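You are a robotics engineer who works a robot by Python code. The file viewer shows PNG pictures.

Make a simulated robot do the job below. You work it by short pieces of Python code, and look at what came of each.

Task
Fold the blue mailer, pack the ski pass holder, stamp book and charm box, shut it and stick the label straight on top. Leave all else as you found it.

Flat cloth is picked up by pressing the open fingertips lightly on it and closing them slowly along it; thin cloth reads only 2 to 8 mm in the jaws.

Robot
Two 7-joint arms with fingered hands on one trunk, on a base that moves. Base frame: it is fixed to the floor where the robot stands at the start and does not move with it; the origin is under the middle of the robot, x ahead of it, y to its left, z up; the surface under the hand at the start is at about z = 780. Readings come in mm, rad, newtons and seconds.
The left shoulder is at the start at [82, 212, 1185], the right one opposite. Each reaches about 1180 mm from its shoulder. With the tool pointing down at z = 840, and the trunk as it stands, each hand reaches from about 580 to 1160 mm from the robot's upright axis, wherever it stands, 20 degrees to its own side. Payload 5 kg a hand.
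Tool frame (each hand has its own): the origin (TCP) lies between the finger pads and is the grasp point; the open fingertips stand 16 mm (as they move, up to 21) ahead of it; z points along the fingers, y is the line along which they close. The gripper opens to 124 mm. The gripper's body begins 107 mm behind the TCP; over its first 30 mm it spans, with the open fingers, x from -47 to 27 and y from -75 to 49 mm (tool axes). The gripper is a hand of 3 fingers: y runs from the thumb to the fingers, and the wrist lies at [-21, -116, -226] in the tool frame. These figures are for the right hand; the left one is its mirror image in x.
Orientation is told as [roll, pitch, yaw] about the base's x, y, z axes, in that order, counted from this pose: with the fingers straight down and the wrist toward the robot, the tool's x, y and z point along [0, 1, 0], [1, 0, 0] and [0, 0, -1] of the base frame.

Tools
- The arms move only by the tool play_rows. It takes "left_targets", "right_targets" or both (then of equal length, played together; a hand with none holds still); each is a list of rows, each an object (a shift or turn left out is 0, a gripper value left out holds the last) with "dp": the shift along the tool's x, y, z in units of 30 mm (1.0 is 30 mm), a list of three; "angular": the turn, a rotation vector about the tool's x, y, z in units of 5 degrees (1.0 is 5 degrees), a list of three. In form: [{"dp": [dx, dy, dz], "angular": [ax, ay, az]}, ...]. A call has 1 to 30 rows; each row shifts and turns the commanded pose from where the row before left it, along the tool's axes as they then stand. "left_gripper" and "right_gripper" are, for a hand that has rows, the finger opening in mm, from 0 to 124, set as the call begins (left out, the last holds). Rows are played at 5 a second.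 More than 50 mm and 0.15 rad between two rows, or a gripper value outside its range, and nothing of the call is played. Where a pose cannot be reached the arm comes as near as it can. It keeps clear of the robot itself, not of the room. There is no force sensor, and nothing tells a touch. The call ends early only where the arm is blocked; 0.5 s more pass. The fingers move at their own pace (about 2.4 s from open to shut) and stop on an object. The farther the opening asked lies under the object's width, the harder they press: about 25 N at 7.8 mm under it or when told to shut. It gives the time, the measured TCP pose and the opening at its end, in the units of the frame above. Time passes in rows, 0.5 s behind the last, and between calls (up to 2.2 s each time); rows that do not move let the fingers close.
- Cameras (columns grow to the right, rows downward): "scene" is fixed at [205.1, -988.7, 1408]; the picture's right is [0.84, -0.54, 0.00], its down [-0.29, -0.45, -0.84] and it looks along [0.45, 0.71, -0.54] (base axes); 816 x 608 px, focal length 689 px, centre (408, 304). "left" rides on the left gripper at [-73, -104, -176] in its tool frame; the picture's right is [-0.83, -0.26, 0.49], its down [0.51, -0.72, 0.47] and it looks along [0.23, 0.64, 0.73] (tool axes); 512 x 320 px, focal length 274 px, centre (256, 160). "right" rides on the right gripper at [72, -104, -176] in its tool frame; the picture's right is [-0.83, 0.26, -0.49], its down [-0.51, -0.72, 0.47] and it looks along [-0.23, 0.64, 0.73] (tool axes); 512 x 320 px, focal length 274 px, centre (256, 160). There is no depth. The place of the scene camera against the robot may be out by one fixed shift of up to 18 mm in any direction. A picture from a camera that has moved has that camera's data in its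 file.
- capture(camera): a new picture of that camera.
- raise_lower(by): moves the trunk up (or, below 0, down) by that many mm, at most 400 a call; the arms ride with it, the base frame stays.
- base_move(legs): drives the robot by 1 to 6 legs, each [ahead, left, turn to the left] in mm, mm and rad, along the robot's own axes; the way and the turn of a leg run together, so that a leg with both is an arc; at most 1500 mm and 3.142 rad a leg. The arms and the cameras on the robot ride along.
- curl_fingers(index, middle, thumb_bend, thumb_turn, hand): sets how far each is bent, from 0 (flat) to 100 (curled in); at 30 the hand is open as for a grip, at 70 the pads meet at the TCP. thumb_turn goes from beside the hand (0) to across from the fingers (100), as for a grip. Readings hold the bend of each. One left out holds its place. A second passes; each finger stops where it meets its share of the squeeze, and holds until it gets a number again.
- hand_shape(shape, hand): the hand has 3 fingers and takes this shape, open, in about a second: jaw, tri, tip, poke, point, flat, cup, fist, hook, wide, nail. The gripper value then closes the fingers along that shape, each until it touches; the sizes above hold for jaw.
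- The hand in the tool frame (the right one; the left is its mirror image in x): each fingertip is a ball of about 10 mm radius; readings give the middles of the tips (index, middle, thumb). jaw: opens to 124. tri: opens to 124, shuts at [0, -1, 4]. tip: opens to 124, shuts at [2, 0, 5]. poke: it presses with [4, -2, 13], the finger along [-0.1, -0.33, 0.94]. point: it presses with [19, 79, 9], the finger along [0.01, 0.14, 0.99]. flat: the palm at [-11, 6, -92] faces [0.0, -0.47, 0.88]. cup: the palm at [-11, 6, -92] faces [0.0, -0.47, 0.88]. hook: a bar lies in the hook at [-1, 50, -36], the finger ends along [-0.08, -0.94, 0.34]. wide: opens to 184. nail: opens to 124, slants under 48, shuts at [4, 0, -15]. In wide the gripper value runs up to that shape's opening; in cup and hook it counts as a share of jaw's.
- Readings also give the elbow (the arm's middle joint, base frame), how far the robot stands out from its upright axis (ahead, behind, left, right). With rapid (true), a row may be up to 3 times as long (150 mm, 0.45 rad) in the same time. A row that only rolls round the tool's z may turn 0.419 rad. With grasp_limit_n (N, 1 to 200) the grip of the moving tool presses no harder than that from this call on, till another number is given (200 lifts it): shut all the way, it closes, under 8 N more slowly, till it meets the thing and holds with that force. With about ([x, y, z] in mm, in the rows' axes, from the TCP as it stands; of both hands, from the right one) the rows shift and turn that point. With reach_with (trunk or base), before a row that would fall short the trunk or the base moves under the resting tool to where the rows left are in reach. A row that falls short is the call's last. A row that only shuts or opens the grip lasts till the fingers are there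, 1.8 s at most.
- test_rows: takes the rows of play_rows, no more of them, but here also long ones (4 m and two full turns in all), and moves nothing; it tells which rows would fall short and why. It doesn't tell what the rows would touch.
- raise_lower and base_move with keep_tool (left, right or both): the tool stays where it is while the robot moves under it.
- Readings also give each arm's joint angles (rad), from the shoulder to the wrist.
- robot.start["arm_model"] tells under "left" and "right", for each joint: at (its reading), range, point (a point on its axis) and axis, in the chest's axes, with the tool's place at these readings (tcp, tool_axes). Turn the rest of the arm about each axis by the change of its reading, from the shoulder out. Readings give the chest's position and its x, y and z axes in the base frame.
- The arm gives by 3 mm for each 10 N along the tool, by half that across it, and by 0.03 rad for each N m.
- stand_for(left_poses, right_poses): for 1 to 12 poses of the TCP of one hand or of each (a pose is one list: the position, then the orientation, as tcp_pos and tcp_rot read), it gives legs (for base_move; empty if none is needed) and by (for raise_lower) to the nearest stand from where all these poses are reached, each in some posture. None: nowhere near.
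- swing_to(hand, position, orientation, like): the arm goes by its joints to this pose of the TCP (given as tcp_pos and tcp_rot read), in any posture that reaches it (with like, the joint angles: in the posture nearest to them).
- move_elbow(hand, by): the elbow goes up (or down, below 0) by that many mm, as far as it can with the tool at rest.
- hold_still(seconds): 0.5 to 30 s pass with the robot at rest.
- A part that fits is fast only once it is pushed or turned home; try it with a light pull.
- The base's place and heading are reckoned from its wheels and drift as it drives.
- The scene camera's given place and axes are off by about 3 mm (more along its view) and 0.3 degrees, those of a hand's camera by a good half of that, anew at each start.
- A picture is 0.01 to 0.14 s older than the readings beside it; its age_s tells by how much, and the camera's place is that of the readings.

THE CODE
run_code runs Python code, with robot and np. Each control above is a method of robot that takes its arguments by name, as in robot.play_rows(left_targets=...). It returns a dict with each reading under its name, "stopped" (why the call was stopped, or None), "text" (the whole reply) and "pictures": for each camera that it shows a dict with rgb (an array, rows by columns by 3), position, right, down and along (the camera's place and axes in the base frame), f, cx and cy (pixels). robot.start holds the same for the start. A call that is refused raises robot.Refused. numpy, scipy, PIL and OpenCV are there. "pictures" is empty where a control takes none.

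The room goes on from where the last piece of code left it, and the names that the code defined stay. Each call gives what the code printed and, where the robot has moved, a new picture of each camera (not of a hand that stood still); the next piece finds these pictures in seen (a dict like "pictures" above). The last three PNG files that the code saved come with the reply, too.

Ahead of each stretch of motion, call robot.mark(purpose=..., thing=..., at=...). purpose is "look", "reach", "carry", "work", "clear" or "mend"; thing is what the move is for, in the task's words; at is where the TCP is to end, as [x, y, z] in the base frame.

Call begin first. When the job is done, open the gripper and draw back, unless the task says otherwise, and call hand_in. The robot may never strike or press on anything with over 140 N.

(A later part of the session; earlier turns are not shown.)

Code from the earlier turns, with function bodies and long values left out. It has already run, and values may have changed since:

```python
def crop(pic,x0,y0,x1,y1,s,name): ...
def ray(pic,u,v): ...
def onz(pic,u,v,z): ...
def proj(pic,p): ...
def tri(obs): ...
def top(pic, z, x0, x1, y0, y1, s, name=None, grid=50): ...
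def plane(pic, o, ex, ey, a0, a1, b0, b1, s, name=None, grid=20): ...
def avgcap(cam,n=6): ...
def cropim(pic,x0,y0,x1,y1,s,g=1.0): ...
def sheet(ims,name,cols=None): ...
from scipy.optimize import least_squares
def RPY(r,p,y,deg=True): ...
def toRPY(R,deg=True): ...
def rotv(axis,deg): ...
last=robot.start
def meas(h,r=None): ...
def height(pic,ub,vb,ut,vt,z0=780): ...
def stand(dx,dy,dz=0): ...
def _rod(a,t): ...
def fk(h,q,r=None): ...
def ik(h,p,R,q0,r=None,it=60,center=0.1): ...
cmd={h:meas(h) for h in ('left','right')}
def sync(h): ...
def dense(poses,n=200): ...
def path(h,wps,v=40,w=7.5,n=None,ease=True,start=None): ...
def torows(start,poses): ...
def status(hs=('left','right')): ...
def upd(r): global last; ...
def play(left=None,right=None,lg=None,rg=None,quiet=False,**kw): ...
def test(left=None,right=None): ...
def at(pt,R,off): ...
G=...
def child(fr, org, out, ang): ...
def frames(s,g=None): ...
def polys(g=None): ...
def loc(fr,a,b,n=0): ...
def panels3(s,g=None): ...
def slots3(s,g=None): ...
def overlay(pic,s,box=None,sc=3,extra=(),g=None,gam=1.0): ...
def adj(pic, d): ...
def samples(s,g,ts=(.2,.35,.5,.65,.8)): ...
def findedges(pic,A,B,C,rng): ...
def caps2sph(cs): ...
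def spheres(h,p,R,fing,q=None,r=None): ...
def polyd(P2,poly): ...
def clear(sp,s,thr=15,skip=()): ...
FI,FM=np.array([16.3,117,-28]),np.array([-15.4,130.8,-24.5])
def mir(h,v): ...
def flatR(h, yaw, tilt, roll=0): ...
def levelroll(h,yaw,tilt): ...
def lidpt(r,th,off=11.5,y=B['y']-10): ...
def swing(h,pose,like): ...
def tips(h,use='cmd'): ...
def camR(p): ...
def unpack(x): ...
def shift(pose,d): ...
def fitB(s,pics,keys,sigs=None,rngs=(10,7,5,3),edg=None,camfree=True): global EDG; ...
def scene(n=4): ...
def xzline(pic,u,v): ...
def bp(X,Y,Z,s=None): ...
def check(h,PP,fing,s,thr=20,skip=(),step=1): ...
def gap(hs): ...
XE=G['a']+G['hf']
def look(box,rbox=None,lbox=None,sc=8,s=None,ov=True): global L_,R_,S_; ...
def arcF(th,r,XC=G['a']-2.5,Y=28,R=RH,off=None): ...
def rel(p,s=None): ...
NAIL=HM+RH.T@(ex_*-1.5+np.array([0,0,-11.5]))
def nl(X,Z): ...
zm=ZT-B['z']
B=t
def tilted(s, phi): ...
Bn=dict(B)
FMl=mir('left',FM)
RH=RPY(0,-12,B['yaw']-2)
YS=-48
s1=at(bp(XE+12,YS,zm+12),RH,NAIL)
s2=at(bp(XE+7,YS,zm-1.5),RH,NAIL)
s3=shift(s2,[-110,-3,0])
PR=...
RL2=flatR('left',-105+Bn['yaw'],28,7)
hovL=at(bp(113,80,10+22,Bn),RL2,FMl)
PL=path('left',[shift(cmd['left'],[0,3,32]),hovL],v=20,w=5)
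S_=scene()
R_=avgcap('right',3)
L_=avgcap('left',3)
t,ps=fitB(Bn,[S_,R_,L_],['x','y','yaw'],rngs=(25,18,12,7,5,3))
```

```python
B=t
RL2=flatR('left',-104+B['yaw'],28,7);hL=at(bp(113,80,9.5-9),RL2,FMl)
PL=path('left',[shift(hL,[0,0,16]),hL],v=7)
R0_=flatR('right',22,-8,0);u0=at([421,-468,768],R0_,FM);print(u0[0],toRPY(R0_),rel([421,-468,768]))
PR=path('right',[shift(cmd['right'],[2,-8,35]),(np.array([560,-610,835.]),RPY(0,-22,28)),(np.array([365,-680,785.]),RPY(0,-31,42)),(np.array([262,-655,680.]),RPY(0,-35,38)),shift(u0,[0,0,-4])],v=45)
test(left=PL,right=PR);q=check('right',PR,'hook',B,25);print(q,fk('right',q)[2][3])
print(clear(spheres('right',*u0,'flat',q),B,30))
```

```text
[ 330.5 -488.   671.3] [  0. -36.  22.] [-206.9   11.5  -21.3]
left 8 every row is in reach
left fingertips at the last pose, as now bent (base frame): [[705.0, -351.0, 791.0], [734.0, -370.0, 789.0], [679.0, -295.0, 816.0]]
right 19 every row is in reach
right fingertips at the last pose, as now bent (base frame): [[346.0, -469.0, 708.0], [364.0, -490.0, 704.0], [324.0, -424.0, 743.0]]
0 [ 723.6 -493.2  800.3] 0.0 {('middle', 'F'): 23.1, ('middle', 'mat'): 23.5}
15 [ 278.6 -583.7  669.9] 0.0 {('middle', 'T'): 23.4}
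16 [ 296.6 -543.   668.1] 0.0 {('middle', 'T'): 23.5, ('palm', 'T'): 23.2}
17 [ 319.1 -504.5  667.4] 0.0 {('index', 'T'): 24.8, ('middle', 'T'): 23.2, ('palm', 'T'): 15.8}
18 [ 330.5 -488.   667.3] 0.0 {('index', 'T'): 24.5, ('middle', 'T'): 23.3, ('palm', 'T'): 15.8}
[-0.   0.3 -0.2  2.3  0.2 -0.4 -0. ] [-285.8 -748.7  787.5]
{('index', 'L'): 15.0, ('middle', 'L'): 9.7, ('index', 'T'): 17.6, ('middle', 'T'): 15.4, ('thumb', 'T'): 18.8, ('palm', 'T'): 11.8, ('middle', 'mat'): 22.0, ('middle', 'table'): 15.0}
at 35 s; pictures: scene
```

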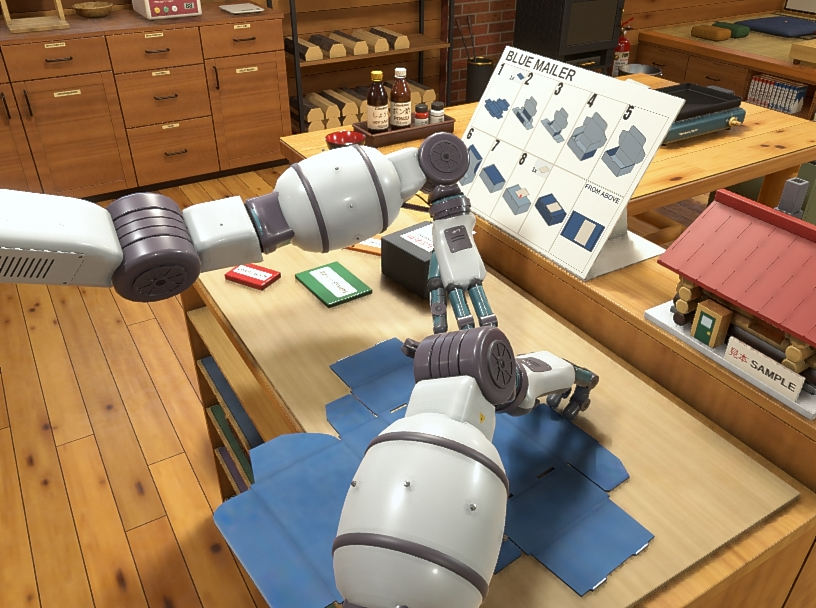

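```python
robot.mark(purpose='reach',thing='blue mailer lid',at=PR[-1][0].tolist())
play(left=[cmd['left']]*3+PL,right=PR)
upd(robot.hand_shape(shape='flat',hand='right'));status(['right'])
S_=scene();R_=avgcap('right',3)
t,ps=fitB(B,[S_],['x','y','yaw','L','T'],sigs={'L':3,'T':3},rngs=(7,5,3))
overlay(ps[0],t,(180,280,700,608),2.5).save('a.png')
```

```text
left tcp [ 749.3 -240.4  768.1] rpy [   6.8   -1.4 -102.3] | off cmd [0.7 0.1 3.9] [-1.7 -0.3 -0.1] | open 119.1 flat [0.0, 0.0, 70.0, 0.0]
   tips [[-16.3, 119.3, -31.0], [14.6, 131.6, -25.5], [-51.0, 68.7, -57.3]] -> [[704.7, -352.0, 799.8], [732.7, -370.8, 798.3], [678.8, -294.1, 820.6]] q [1.487, 0.26, -0.426, 0.902, 1.182, -1.653, -1.569] elbow [334.5, -66.9, 941.9]
right tcp [ 329.6 -484.6  666.2] rpy [ -0.1 -36.2  22.1] | off cmd [-0.9  3.4 -1.1] [ 0.  -0.2  0. ] | open 40.0 hook [59.0, 52.0, 77.0, 13.0]
   tips [[11.9, 42.5, -20.0], [-15.3, 46.3, -11.9], [61.7, 59.0, -51.0]] -> [[346.0, -465.1, 707.4], [363.5, -487.4, 703.1], [322.7, -420.8, 742.1]] q [-0.01, 0.445, -0.293, 2.281, -0.115, -0.356, 0.33] elbow [-266.1, -792.9, 795.7]
right tcp [ 329.6 -484.7  666.2] rpy [ -0.1 -36.3  22.1] | off cmd [-0.9  3.3 -1.1] [ 0.1 -0.3  0. ] | open 119.0 flat [3.0, 2.0, 33.0, 5.0]
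   tips [[15.6, 114.9, -26.6], [-16.0, 128.2, -19.9], [52.7, 69.0, -57.6]] -> [[395.0, -441.3, 755.6], [420.5, -465.1, 758.1], [329.8, -427.7, 753.4]] q [-0.01, 0.445, -0.293, 2.281, -0.113, -0.353, 0.33] elbow [-266.1, -792.9, 795.7]
fit [136] rms 0.22 {'x': 627.2, 'y': -461.4, 'yaw': 5.2, 'L': 0.8, 'T': -2.6}
at 41 s; pictures: scene, right, left, a.png
```

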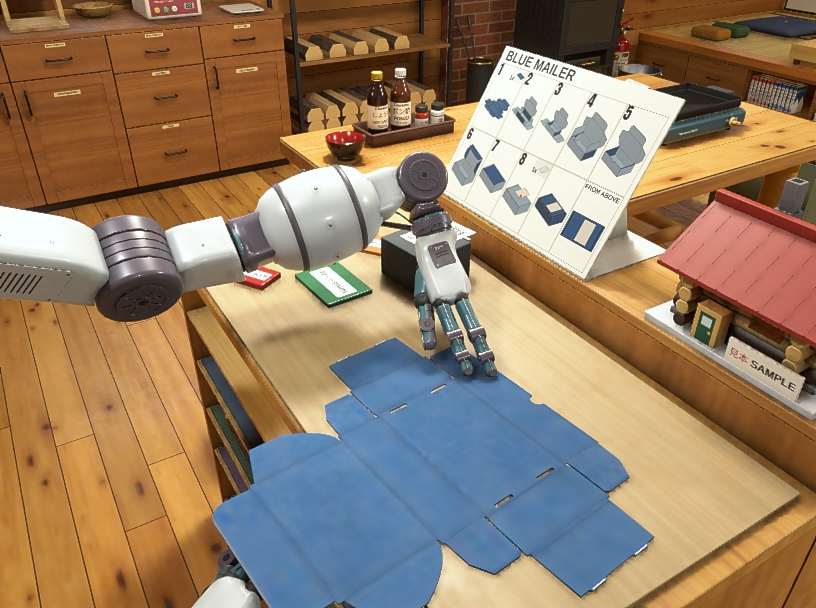

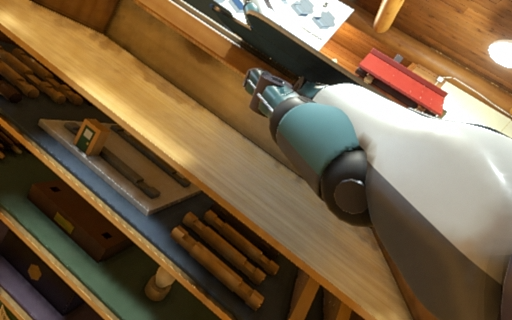

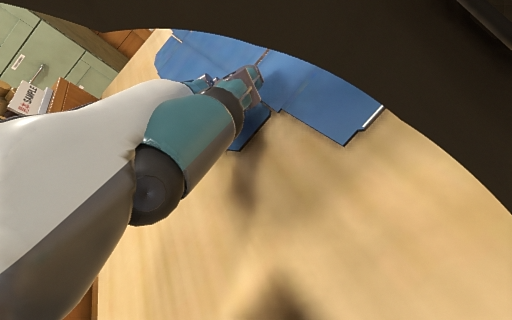

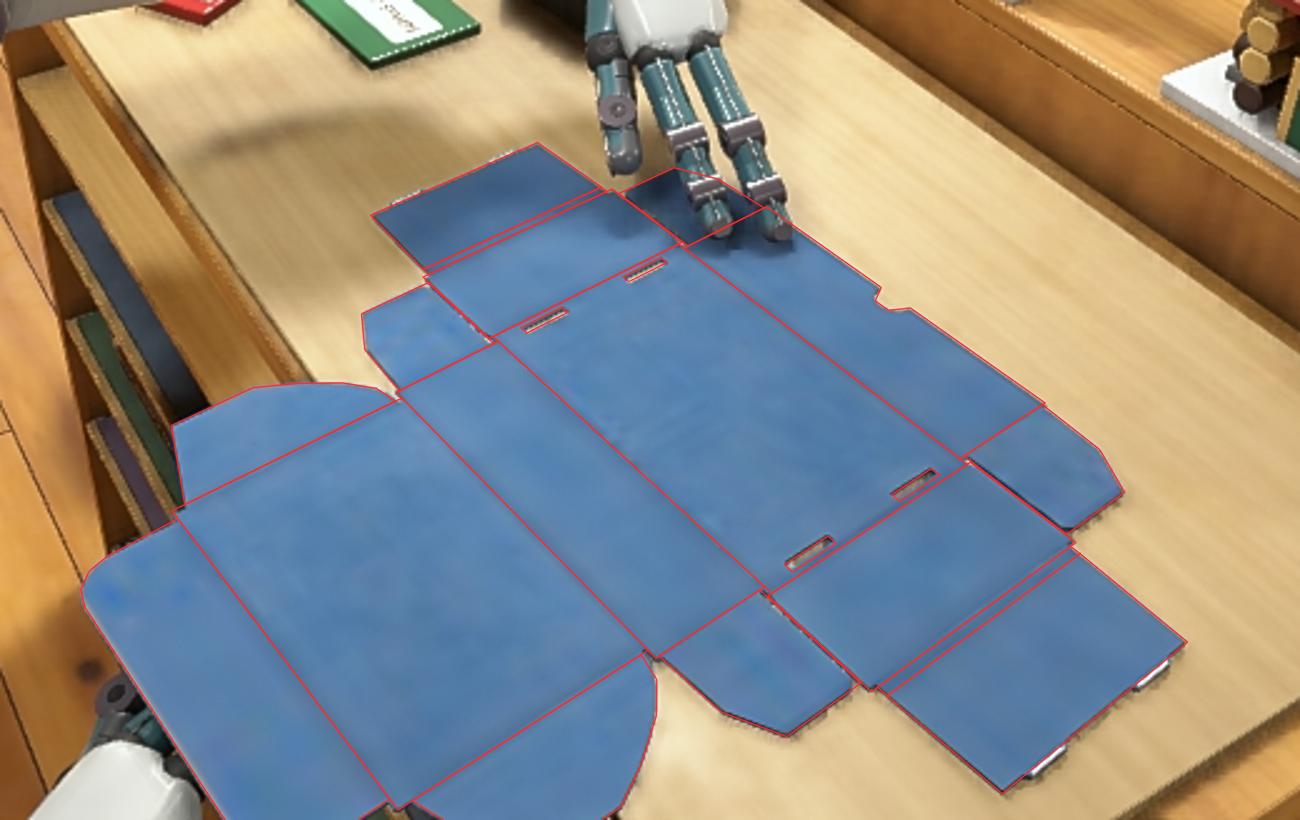

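```python
B.update(x=t['x'],y=t['y'],yaw=t['yaw'])
def under(r,phi,XC,Y,yaw,tilt,off=10.8,s=None):
    c_,s_=np.cos(np.radians(phi)),np.sin(np.radians(phi))
    return at(bp(XC-r*c_-off*s_,Y,r*s_-off*c_,s),flatR('right',yaw,tilt,0),FM)
W=[(272,0,22,-8),(266,8,23,-9),(245,18,26,-10),(212,28,29,-9),(188,36,31,-6)]
wp=[under(r,ph,G['a'],14,yw,tl) for r,ph,yw,tl in W]
q=np.array(last['right_joint angles'])
for (r,ph,yw,tl),p in zip(W,wp):
    q,e=ik('right',*p,q,center=0);print(ph,q.round(2).tolist(),round(e,1),clear(spheres('right',*p,'flat',q),tilted(B,ph),8))
PR=path('right',wp,v=20);tx=robot.test_rows(right_targets=torows(cmd['right'],PR))['text'];print(tx)
if 'every row' in tx:
    robot.mark(purpose='work',thing='blue mailer front wall',at=PR[-1][0].tolist())
    play(right=PR);status(['left'])
    S_=scene();overlay(S_,tilted(B,36),(250,200,720,608),2.7,[(t,9) for t in tips('right','meas')]).save('a.png')
```

```text
0 [-0.01, 0.46, -0.29, 2.32, -0.1, -0.39, 0.33] 0.0 {('index', 'L'): 4.5, ('middle', 'L'): -0.8, ('index', 'T'): 7.3, ('middle', 'T'): 5.1, ('palm', 'T'): 1.3}
8 [0.03, 0.5, -0.29, 2.37, -0.07, -0.45, 0.34] 0.0 {('index', 'L'): 7.7, ('middle', 'L'): -0.8}
18 [0.14, 0.59, -0.3, 2.4, 0.04, -0.51, 0.36] 0.0 {('middle', 'L'): -0.8}
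28 [0.32, 0.68, -0.35, 2.37, 0.17, -0.58, 0.38] 0.0 {('middle', 'L'): -0.8}
36 [0.47, 0.74, -0.4, 2.34, 0.3, -0.66, 0.38] 0.0 {('middle', 'B'): -0.8, ('middle', 'L'): 2.0}
every row is in reach
right fingertips at the last pose, as now bent (base frame): [[505.0, -437.0, 884.0], [533.0, -456.0, 886.0], [438.0, -433.0, 884.0]]
right tcp [ 444.1 -490.6  798.4] rpy [ -0.6 -35.5  31.2] | off cmd [-0.2  0.9  0.8] [ 0.3 -1.6 -0.2] | open 0.3 flat [0.0, 0.0, 32.0, 1.0]
   tips [[17.3, 119.3, -31.2], [-15.2, 134.5, -28.0], [52.7, 69.0, -57.6]] -> [[502.6, -434.6, 893.0], [531.5, -455.2, 899.5], [436.2, -433.0, 884.9]] q [0.454, 0.731, -0.389, 2.344, 0.274, -0.635, 0.374] elbow [-60.7, -908.9, 820.4]
left tcp [ 750.  -240.9  769.4] rpy [   6.6   -1.9 -101.8] | off cmd [ 1.4 -0.4  5.2] [-2.1 -0.   0.3] | open 119.1 flat [2.0, 0.0, 70.0, 0.0]
   tips [[-17.1, 117.5, -28.0], [15.3, 130.0, -23.0], [-51.0, 68.7, -57.3]] -> [[706.3, -350.9, 799.1], [735.8, -369.8, 798.3], [680.2, -294.7, 822.7]] q [1.489, 0.26, -0.422, 0.902, 1.185, -1.653, -1.562] elbow [331.8, -67.5, 939.8]
at 43 s; pictures: scene, right, left, a.png
```

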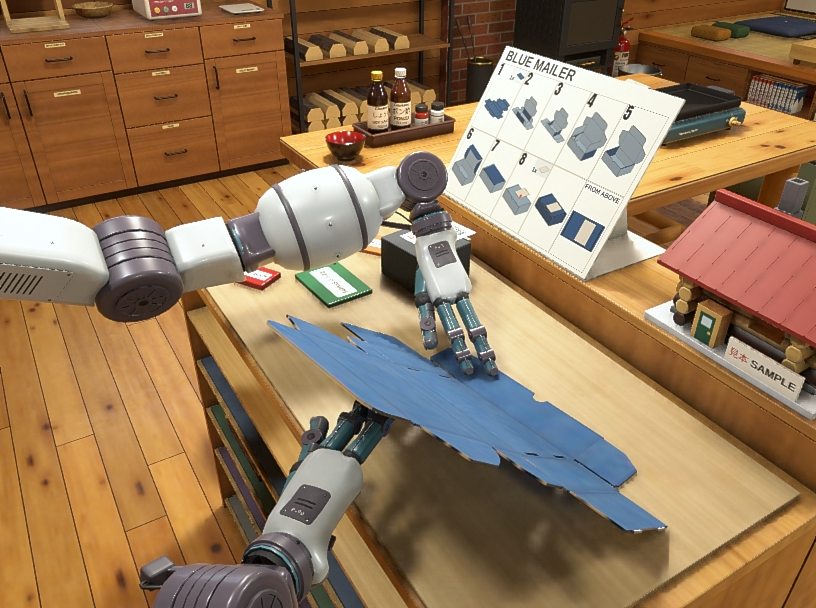

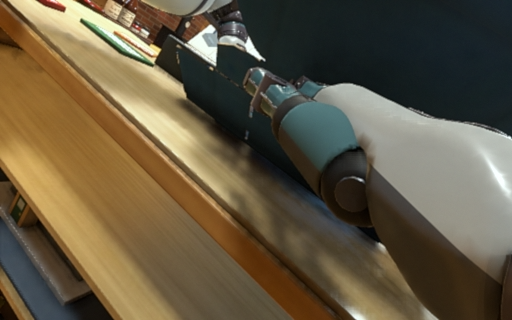

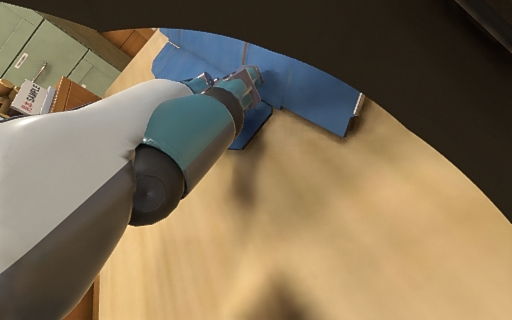

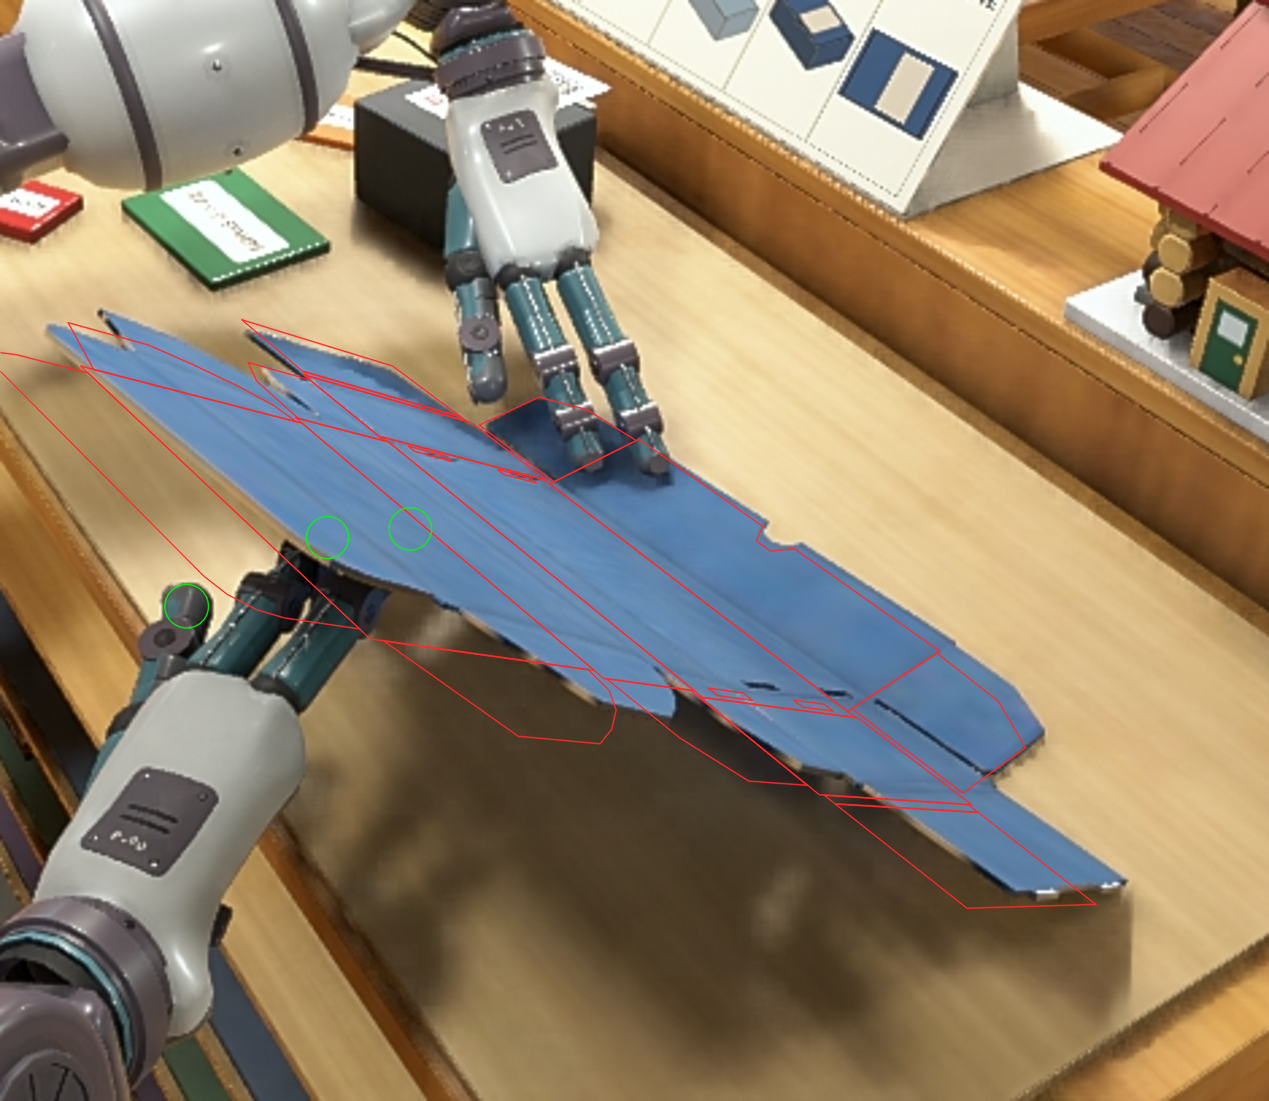

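```python
def fitpts(make,x0,sig,obs):
    # obs: (pic,panel,local a,local b,u,v)
    x0=np.array(x0,float)
    def f(x):
        F=frames(make(x));return np.r_[np.concatenate([proj(p,loc(F[k],a,b))-[u,v] for p,k,a,b,u,v in obs]),(x-x0)/np.array(sig)]
    sol=least_squares(f,x0,loss='soft_l1');print('x',sol.x,'res',sol.fun[:-len(x0)].reshape(-1,2).round(1).tolist());return make(sol.x)
def mk(x):
    s=dict(B);s.update(x=x[0],y=x[1],yaw=x[2]);s=tilted(s,x[3]);s.update(B=x[4],L=x[5],T=x[6]);return s
z_=lambda u,v:(250+u/2.7,200+v/2.7)
obs=[(S_,'FE-',G['el'],G['e3'],*z_(1043,733)),(S_,'F',G['hf'],-G['bw'],*z_(955,641)),(S_,'F',G['hf'],11,*z_(767,522)),(S_,'I-',G['hi'],G['si1'],*z_(1127,882)),(S_,'I-',G['hi'],-G['si1'],*z_(1016,891)),(S_,'I+',G['hi'],-G['si1'],*z_(247,330)),(S_,'W+',G['wl'],G['w2'],*z_(103,312)),(S_,'W-',G['wl'],G['w1'],*z_(674,716)),(S_,'W-',G['wl'],G['w2'],*z_(612,708))]
t=fitpts(mk,[B['x'],B['y'],B['yaw']+3,33,5,5,0],[10,10,10,20,20,20,5],obs)
overlay(S_,t,(250,200,720,608),2.7,[(t_,9) for t_ in tips('right','meas')]).save('a.png')
F_=frames(t)['B'];print((tips('right','meas')-F_[0])@np.array(F_[1:]).T)
```

```text
x [ 634.5 -466.4    8.2   36.4    7.6   -5.9    0. ] res [[1.2, -0.5], [-0.4, -0.8], [0.8, -0.5], [0.6, 0.8], [1.0, 0.6], [-2.1, -0.5], [-1.8, -0.3], [0.4, 0.1], [-3.0, -0.7]]
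[[ 79.8  50.3 -41. ]
 [ 65.9  25.8 -18.6]
 [121.4  61.3 -92.3]]
at 43 s; pictures: a.png
```

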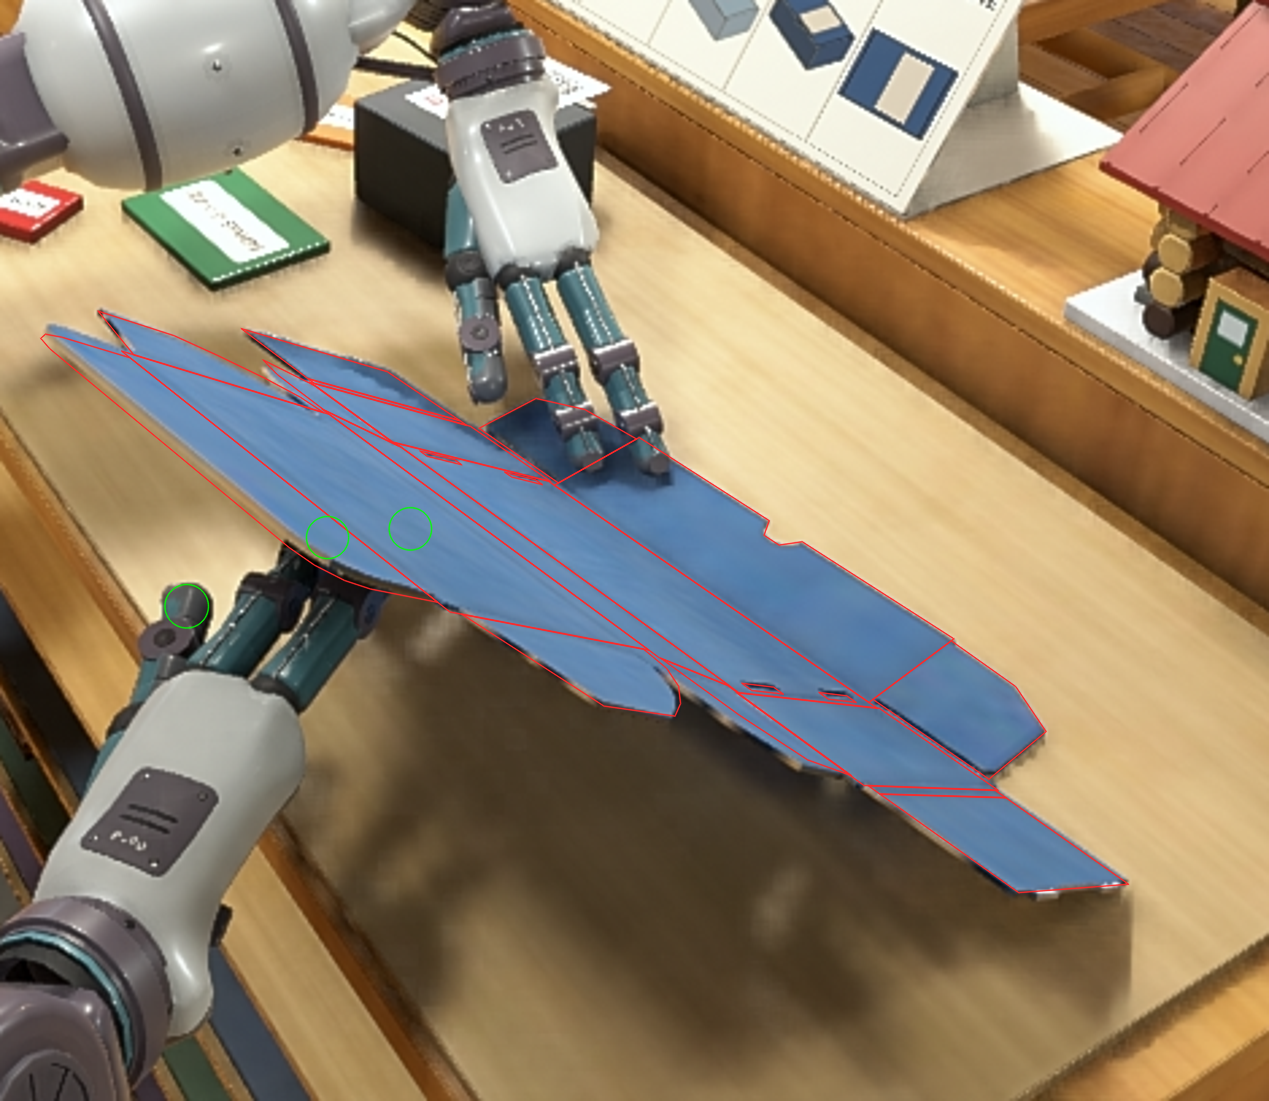

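```python
B.update(x=633.5,y=-465.6,yaw=7.8)
NF=FM+[0,10.8,-3.3]
def undern(r,phi,XC,Y,yaw,tilt,s=None):
    c_,s_=np.cos(np.radians(phi)),np.sin(np.radians(phi))
    return at(bp(XC-r*c_-1.5*s_,Y,r*s_-1.5*c_,s),flatR('right',yaw,tilt,0),NF)
print(rel(cmd['right'][0]+cmd['right'][1]@NF))
W=[(199,39,31,-6),(200,48,32,-4),(200,57,33,-1),(200,66,34,2)]
wp=[undern(r,ph,G['a'],24,yw,tl) for r,ph,yw,tl in W]
PR=path('right',wp,v=16);tx=robot.test_rows(right_targets=torows(cmd['right'],PR))['text'];print(tx)
print(clear(spheres('left',*meas('left'),'flat',np.array(last['left_joint angles'])),tilted(B,65),15,skip=('mat','table','F','FE+')))
if 'every row' in tx:
    play(right=PR);status(['left'])
    S_=scene();overlay(S_,tilted(B,63),(330,150,760,560),3,[(t_,9) for t_ in tips('right','meas')]).save('a.png')
```

```text
[-91.3  26.  110.5]
every row is in reach
right fingertips at the last pose, as now bent (base frame): [[577.0, -430.0, 964.0], [608.0, -447.0, 968.0], [510.0, -432.0, 966.0]]
{('thumb', 'O+'): 8.4, ('thumb', 'R+'): 11.8, ('thumb', 'I+'): 14.4}
right tcp [ 509.2 -496.2  884.5] rpy [ -0.4 -26.5  34.1] | off cmd [-0.  -0.5  0.2] [-0.  -0.6 -0. ] | open 0.3 flat [0.0, 0.0, 70.0, 0.0]
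   tips [[17.3, 119.3, -31.2], [-15.3, 129.6, -23.2], [51.1, 68.6, -57.7]] -> [[576.2, -429.6, 965.6], [605.0, -449.5, 963.2], [509.9, -433.5, 966.4]] q [0.862, 0.798, -0.471, 2.297, 0.627, -0.942, 0.342] elbow [71.9, -928.9, 869.2]
left tcp [ 751.4 -241.3  768.7] rpy [   6.8   -1.6 -101.7] | off cmd [ 2.8 -0.8  4.5] [-1.9 -0.2  0.4] | open 0.0 flat [0.0, 0.0, 70.0, 0.0]
   tips [[-16.4, 119.4, -30.4], [15.5, 132.2, -24.9], [-51.0, 68.7, -57.3]] -> [[707.9, -353.4, 800.3], [737.0, -372.5, 798.9], [681.6, -295.5, 821.5]] q [1.489, 0.26, -0.424, 0.904, 1.182, -1.651, -1.56] elbow [331.8, -67.5, 939.8]
at 46 s; pictures: scene, right, left, a.png
```

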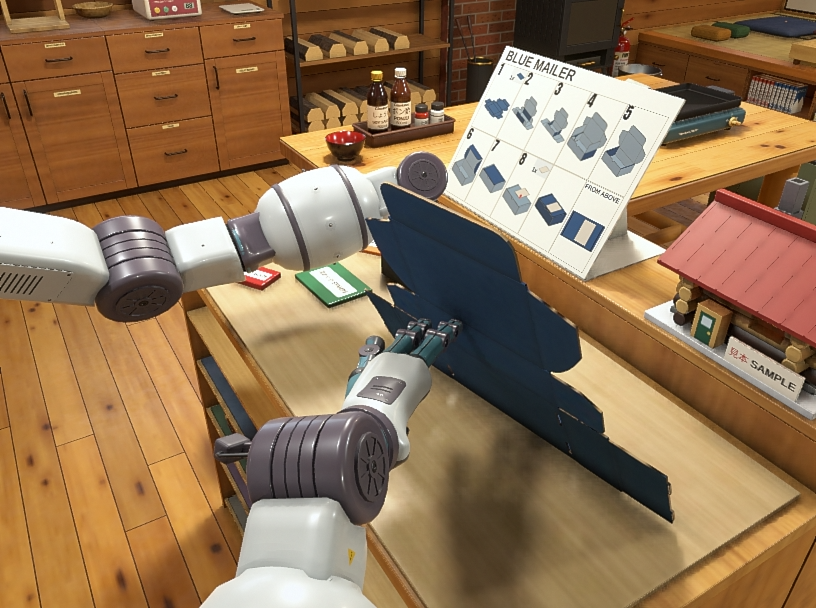

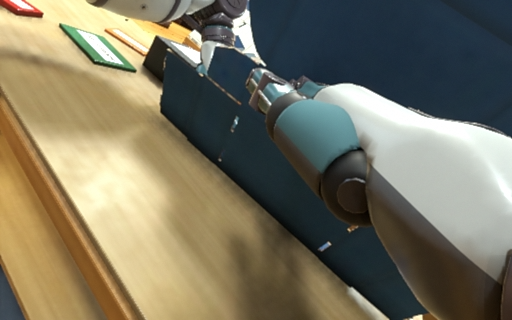

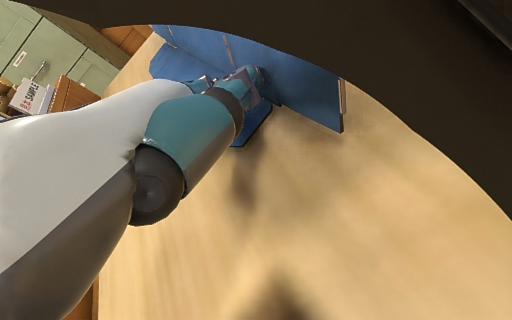

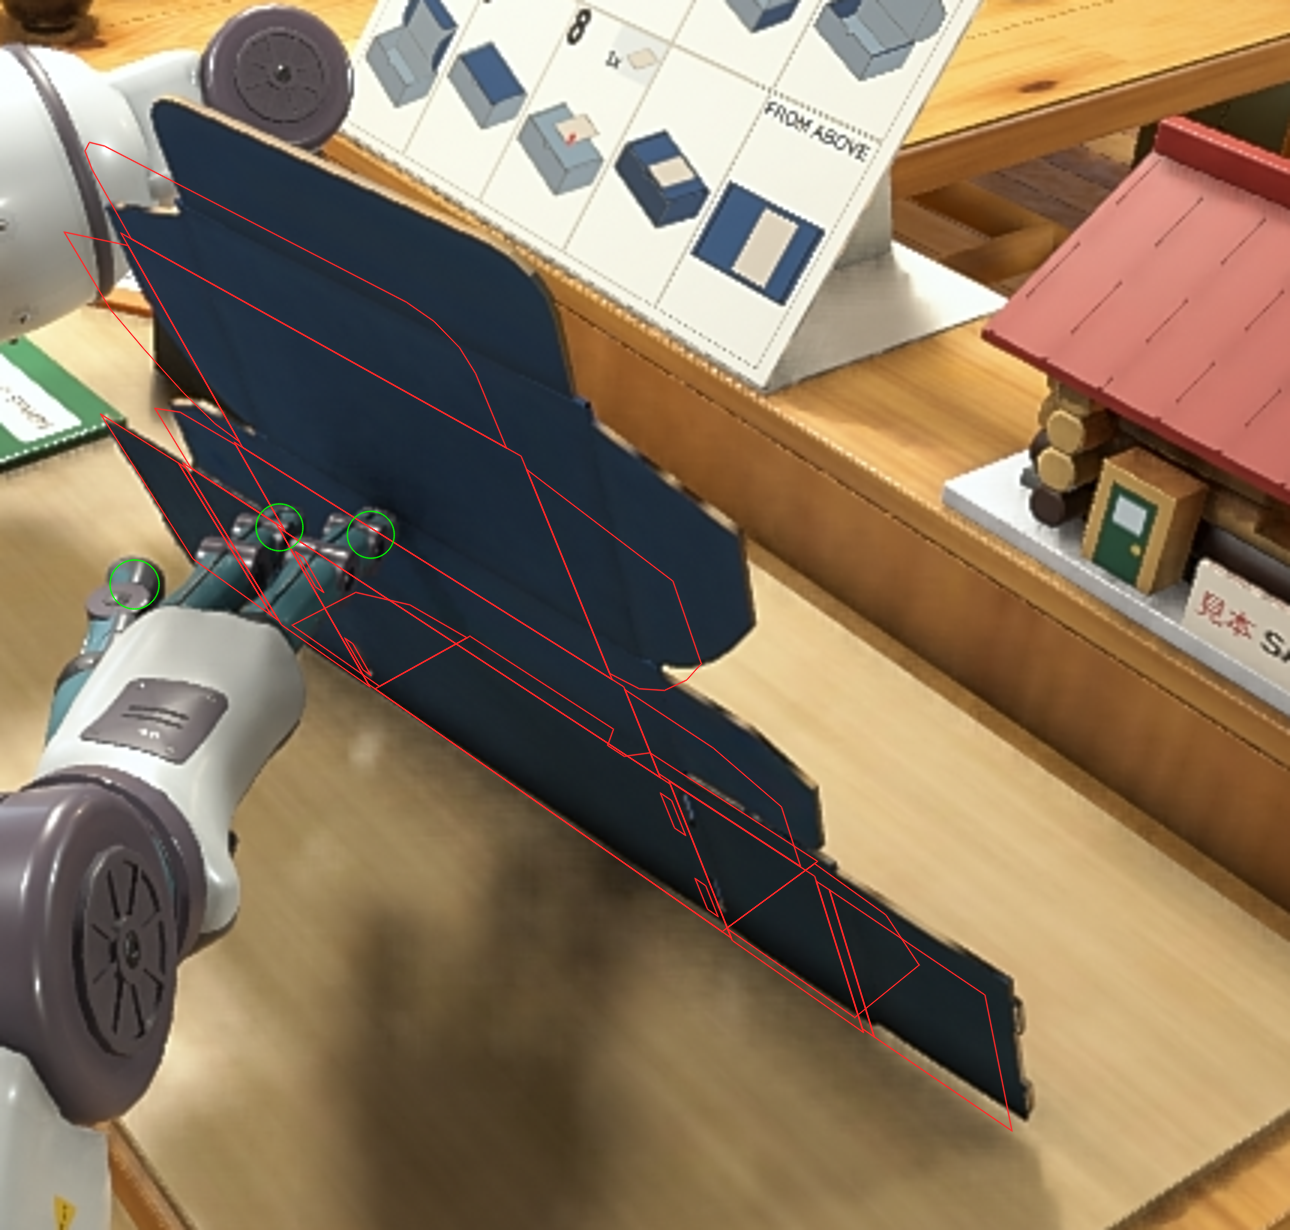

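```python
z_=lambda u,v:(330+u/3,150+v/3);L_=avgcap('left',3)
obs=[(S_,'I-',G['hi'],G['si1'],*z_(1029,1119)),(S_,'I-',G['hi'],-G['si1'],*z_(1011,977)),(S_,'I+',G['hi'],-G['si1'],*z_(103,416)),(S_,'W+',G['wl'],G['w2'],*z_(108,208)),(S_,'W-',G['wl'],G['w1'],*z_(755,626)),(S_,'W-',G['wl'],G['w2'],*z_(744,534)),(S_,'L',G['ld'],-G['lw'],*z_(589,403)),(S_,'BE-',G['el'],G['e3'],*z_(818,788)),(S_,'O-',G['ho'],-G['so'],*z_(833,857)),(S_,'O-',G['ho'],G['so'],*z_(876,1024)),(L_,'I+',G['hi'],G['si1'],340,133),(L_,'FE+',G['el'],G['e3'],243,148)]
t=fitpts(mk,[B['x'],B['y'],B['yaw'],63,5,0,0],[10,10,10,20,20,20,5],obs)
overlay(S_,t,(330,150,760,560),3,[(t_,9) for t_ in tips('right','meas')]).save('a.png');overlay(L_,t,(120,0,400,200),4).save('b.png')
F_=frames(t)['B'];print((meas('right')[0]+meas('right')[1]@NF-F_[0])@np.array(F_[1:]).T)
```

```text
x [ 637.9 -467.7    9.1   64.     4.8   -0.1    0. ] res [[0.0, 0.2], [0.3, 1.0], [0.6, -0.7], [-0.2, -1.5], [0.1, 0.3], [-0.9, -0.3], [1.3, 1.2], [-0.6, -0.7], [2.0, 2.6], [0.6, 0.1], [5.4, 1.6], [0.6, -0.1]]
[71.8 26.8 -4.2]
at 46 s; pictures: a.png, b.png
```

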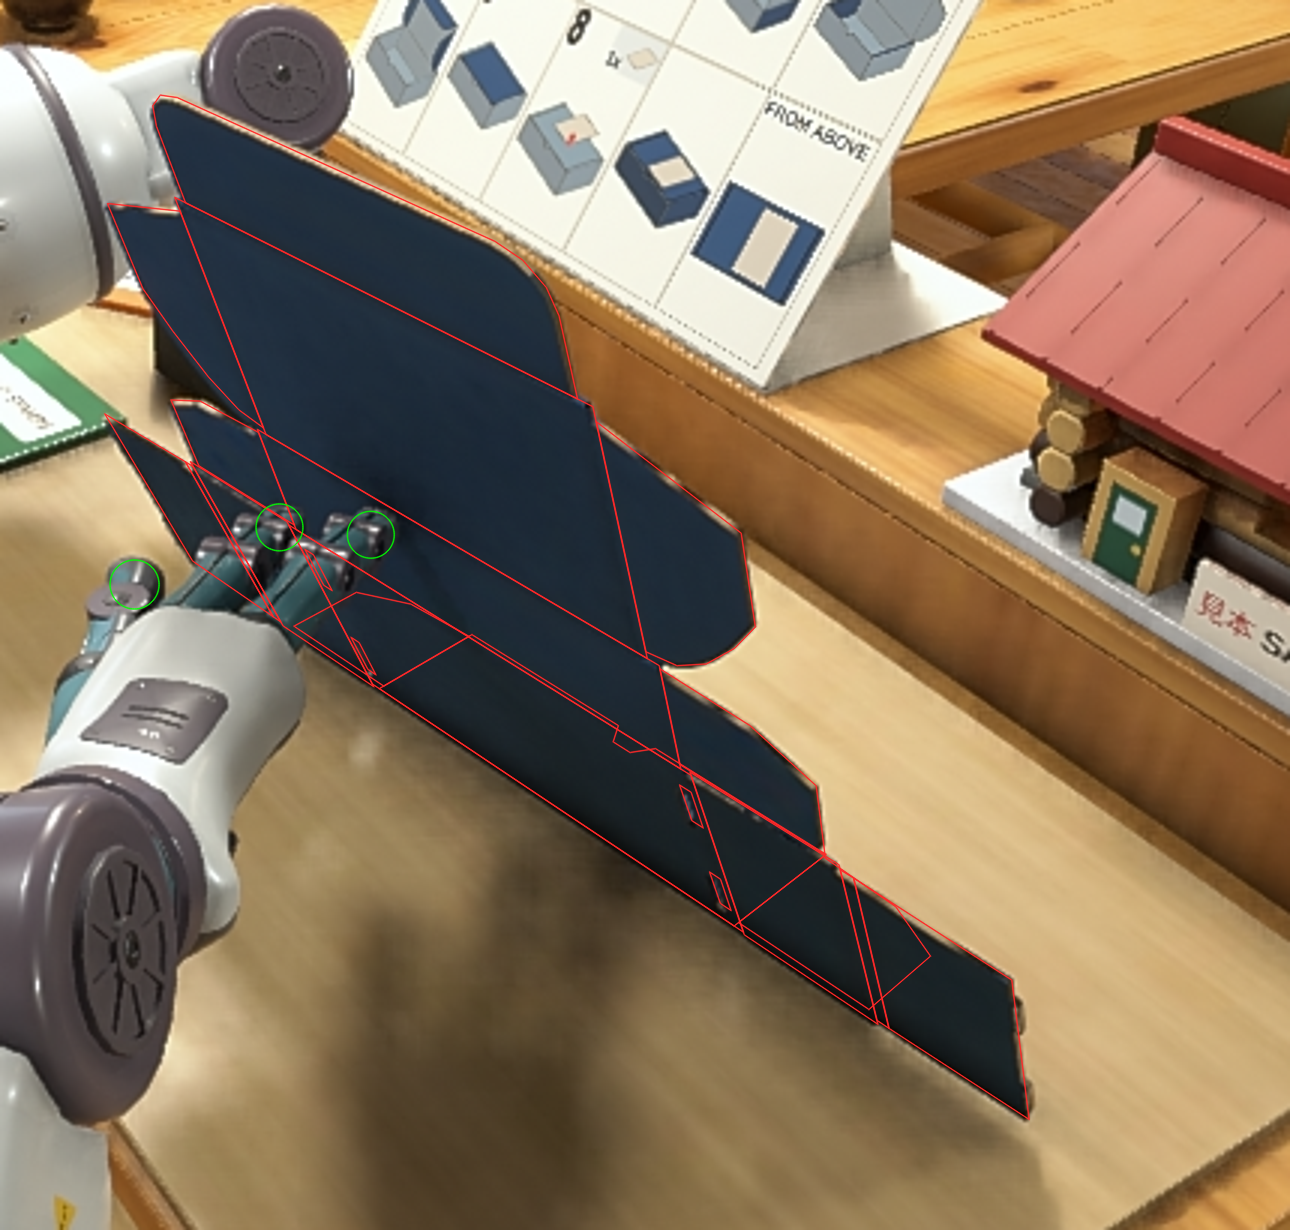

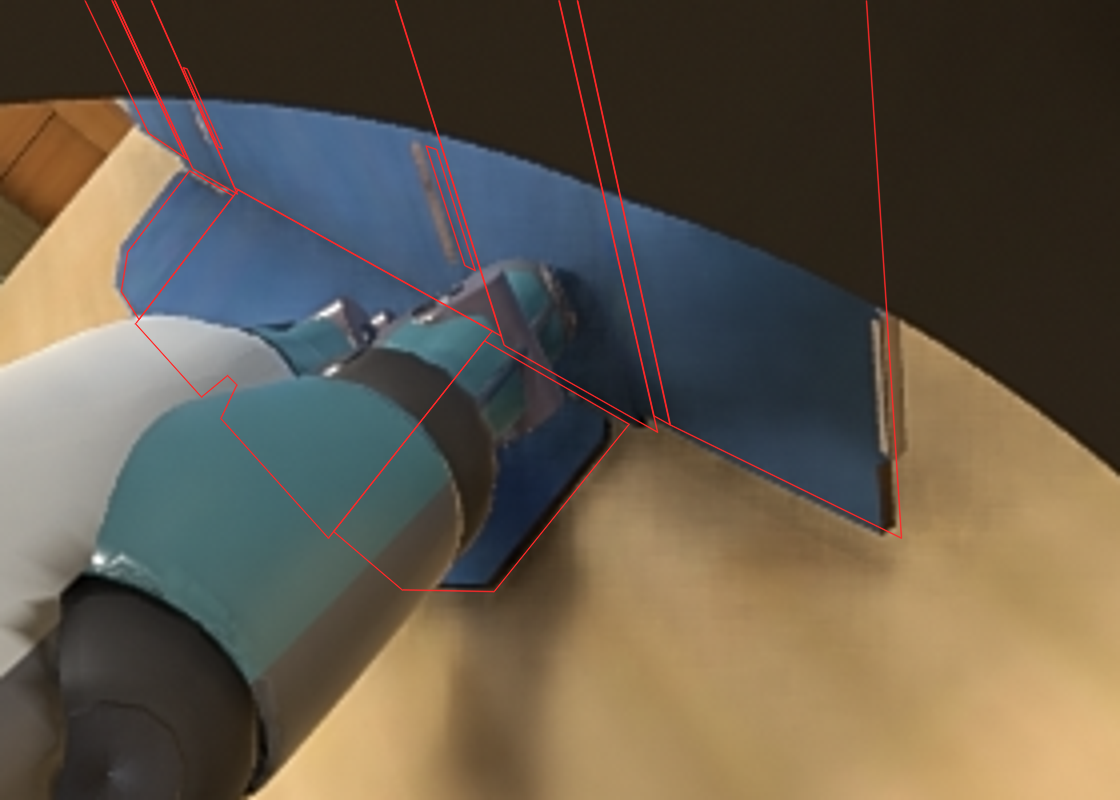

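```python
B.update(x=637.5,y=-467.5,yaw=9.0)
print(rel(cmd['right'][0]+cmd['right'][1]@NF))
W=[(204,56,33,0),(204,44,32,-3),(204,30,29,-5),(204,19,27,-5),(204,12.5,26,-4)]
wp=[undern(r,ph,G['a'],28,yw,tl) for r,ph,yw,tl in W]
PR=path('right',wp,v=22)
hov=at(bp(112,100,88),flatR('left',-98+B['yaw'],28,7),FMl)
PL=path('left',[shift(cmd['left'],[6,3,30]),hov],v=22)
test(left=PL,right=PR)
print(clear(spheres('right',*PR[-1],'flat',ik('right',*PR[-1],np.array(last['right_joint angles']),center=0)[0]),tilted(B,12),15))
for i,p in enumerate(PL):print(clear(spheres('left',*p,'flat'),tilted(B,64-5*i),10,skip=('mat','table')))
robot.mark(purpose='work',thing='blue mailer front wall',at=PR[-1][0].tolist())
play(left=PL,right=PR)
S_=scene();t=tilted(B,12);t['F']=50;overlay(S_,t,(200,260,720,608),2.5,[(t_,9) for t_ in tips('right','meas')]).save('a.png')
```

```text
[-20.3  26.9 182.1]
left 6 every row is in reach
left fingertips at the last pose, as now bent (base frame): [[702.0, -337.0, 879.0], [732.0, -351.0, 877.0], [666.0, -285.0, 903.0]]
right 10 every row is in reach
right fingertips at the last pose, as now bent (base frame): [[468.0, -441.0, 822.0], [494.0, -464.0, 821.0], [402.0, -435.0, 819.0]]
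{('middle', 'B'): 5.7, ('index', 'L'): 6.8, ('middle', 'L'): -2.1, ('palm', 'L'): 13.0}
{('index', 'F'): 1.0, ('middle', 'F'): 0.9, ('index', 'FE+'): 1.0}
{}
{}
{}
{}
{}
left tcp [ 724.2 -217.7  853.5] rpy [  6.1   0.1 -92.2] | off cmd [-0.8  2.2  1.8] [-0.1  0.1  0. ] | open 0.0 flat [0.0, 0.0, 70.0, 0.0]
   tips [[-16.4, 119.4, -30.4], [15.0, 129.7, -23.4], [-51.0, 68.7, -57.3]] -> [[700.0, -336.3, 881.9], [731.5, -347.8, 878.2], [664.7, -284.2, 905.0]] q [1.443, 0.337, -0.368, 1.201, 1.166, -1.716, -1.248] elbow [311.5, -34.7, 927.1]
right tcp [ 398.3 -495.   732.6] rpy [  0.2 -32.   26.1] | off cmd [-1.1 -1.9 -0.8] [0.2 0.1 0.2] | open 0.3 flat [0.0, 1.0, 70.0, 0.0]
   tips [[17.0, 119.0, -30.0], [-15.6, 127.4, -18.4], [51.1, 68.6, -57.7]] -> [[467.2, -442.4, 821.1], [493.5, -465.8, 815.6], [400.6, -437.2, 818.0]] q [0.274, 0.649, -0.365, 2.34, 0.103, -0.62, 0.4] elbow [-134.5, -877.0, 803.3]
at 49 s; pictures: scene, right, left, a.png
```

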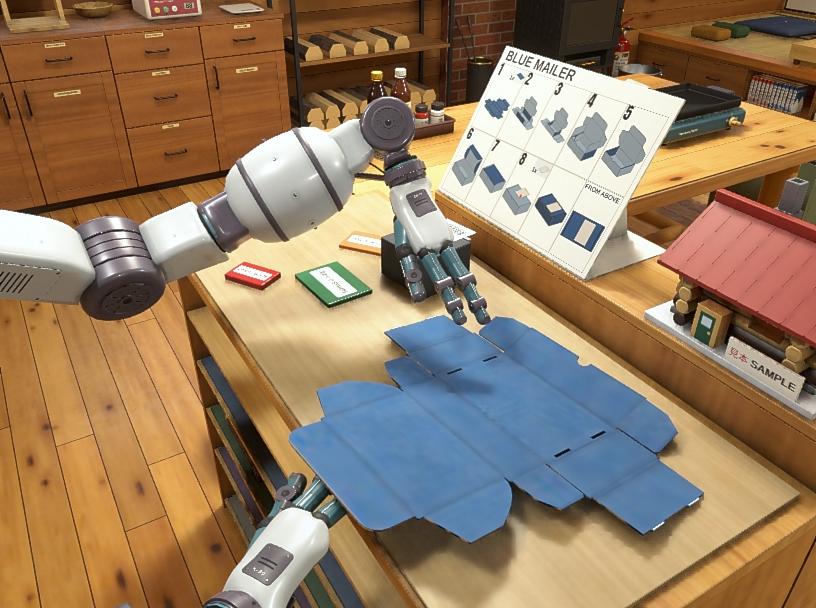

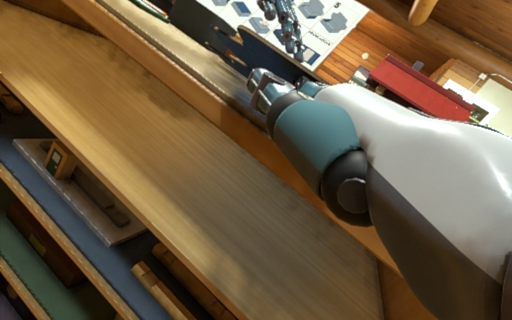

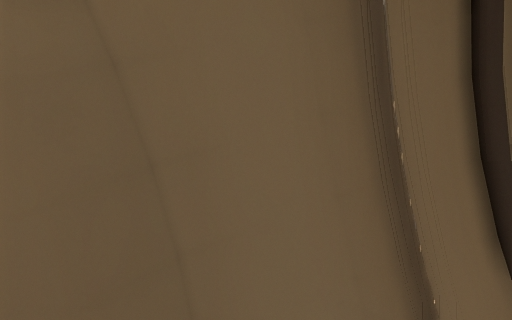

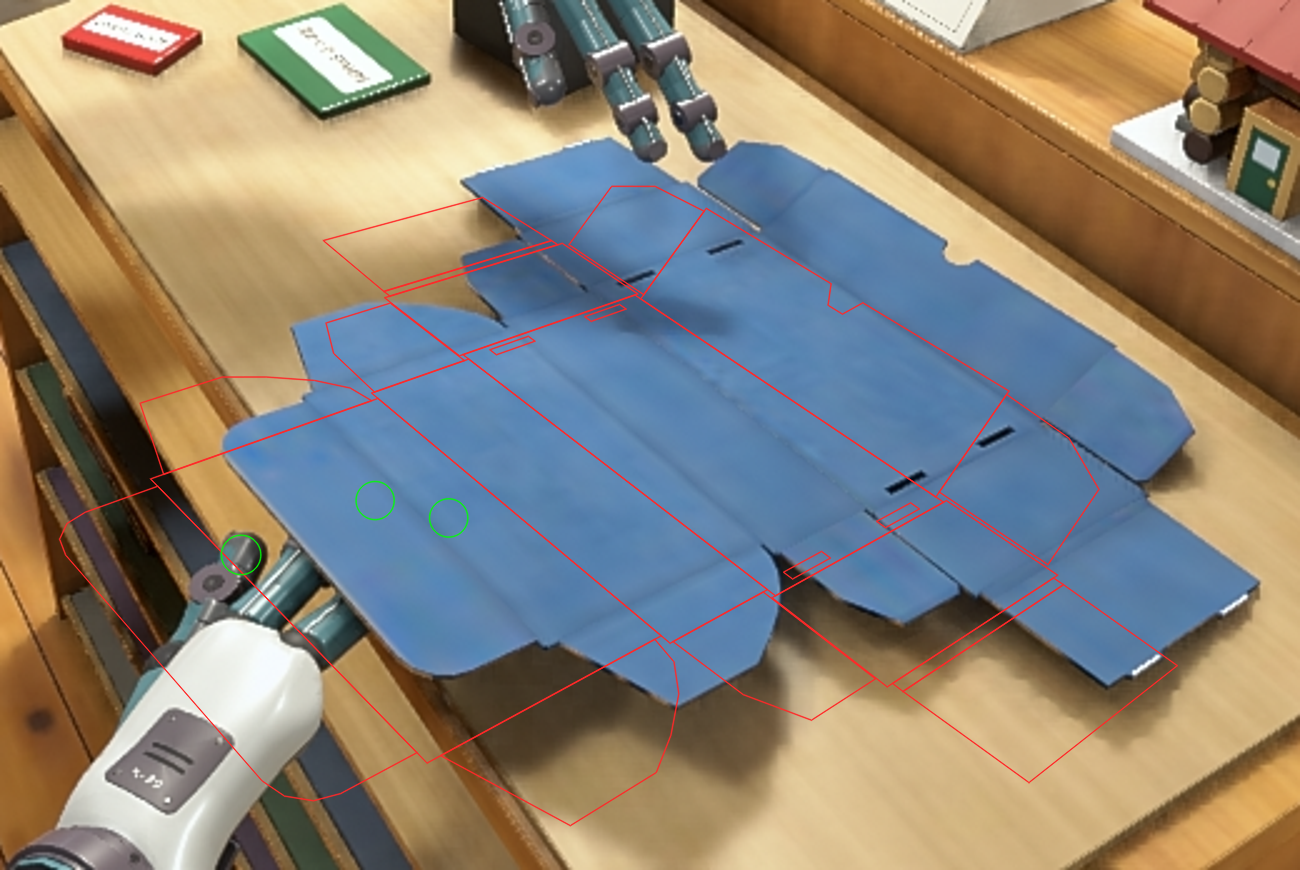

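```python
def mk(x):
    s=dict(B);s.update(x=x[0],y=x[1],yaw=x[2]);s=tilted(s,x[3]);s.update(B=x[4],L=x[5],T=x[6],F=x[7]);return s
z_=lambda u,v:(200+u/2.5,260+v/2.5)
obs=[(S_,'I-',G['hi'],G['si1'],*z_(1260,583)),(S_,'I-',G['hi'],-G['si1'],*z_(1107,686)),(S_,'I+',G['hi'],-G['si1'],*z_(461,182)),(S_,'I+',G['hi'],G['si1'],*z_(610,138)),(S_,'W+',G['wl'],G['w2'],*z_(291,327)),(S_,'W-',G['wl'],G['w1'],*z_(758,663)),(S_,'W-',G['wl'],G['w2'],*z_(676,706)),(S_,'BE-',G['el'],G['e3'],*z_(902,622)),(S_,'FE-',G['el'],G['e3'],*z_(1194,433)),(S_,'F',G['hf'],-G['bw'],*z_(1117,347)),(S_,'F',G['hf'],G['bw'],*z_(831,169)),(S_,'FE+',G['el'],G['e3'],*z_(738,142))]
t=fitpts(mk,[750,-450,9,8,0,0,0,22],[30,30,10,20,20,20,5,30],obs)
t0=t
t,ps=fitB(t,[S_],['x','y','z','ry','yaw','F','B','L','T'],sigs={'z':1},rngs=(4,3,3))
overlay(S_,t,(200,260,720,608),2.5,[(t_,9) for t_ in tips('right','meas')]).save('a.png')
print({k:frames(t)[k][0].round(1) for k in ('F','B','L','T')})
```

```text
x [ 727.  -449.3    4.9    7.4    3.6   -2.9    0.    25.7] res [[0.5, -0.3], [-0.1, 0.6], [-1.2, -0.9], [-0.4, -0.7], [-0.3, -0.8], [-0.5, 0.1], [0.0, 0.5], [0.7, 0.1], [0.6, -0.3], [-1.0, -0.6], [0.4, 0.5], [0.8, 0.1]]
fit [126] rms 0.18 {'x': 727.8, 'y': -449.4, 'z': 797.7, 'ry': 7.7, 'yaw': 5.0, 'F': 27.4, 'B': 2.0, 'L': -0.8, 'T': -0.2}
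{'F': array([ 792.5, -443.7,  788.9]), 'B': array([ 663.1, -455. ,  806.5]), 'L': array([ 599.7, -460.6,  817.4]), 'T': array([ 472.4, -471.7,  837.5])}
at 49 s; pictures: a.png
```

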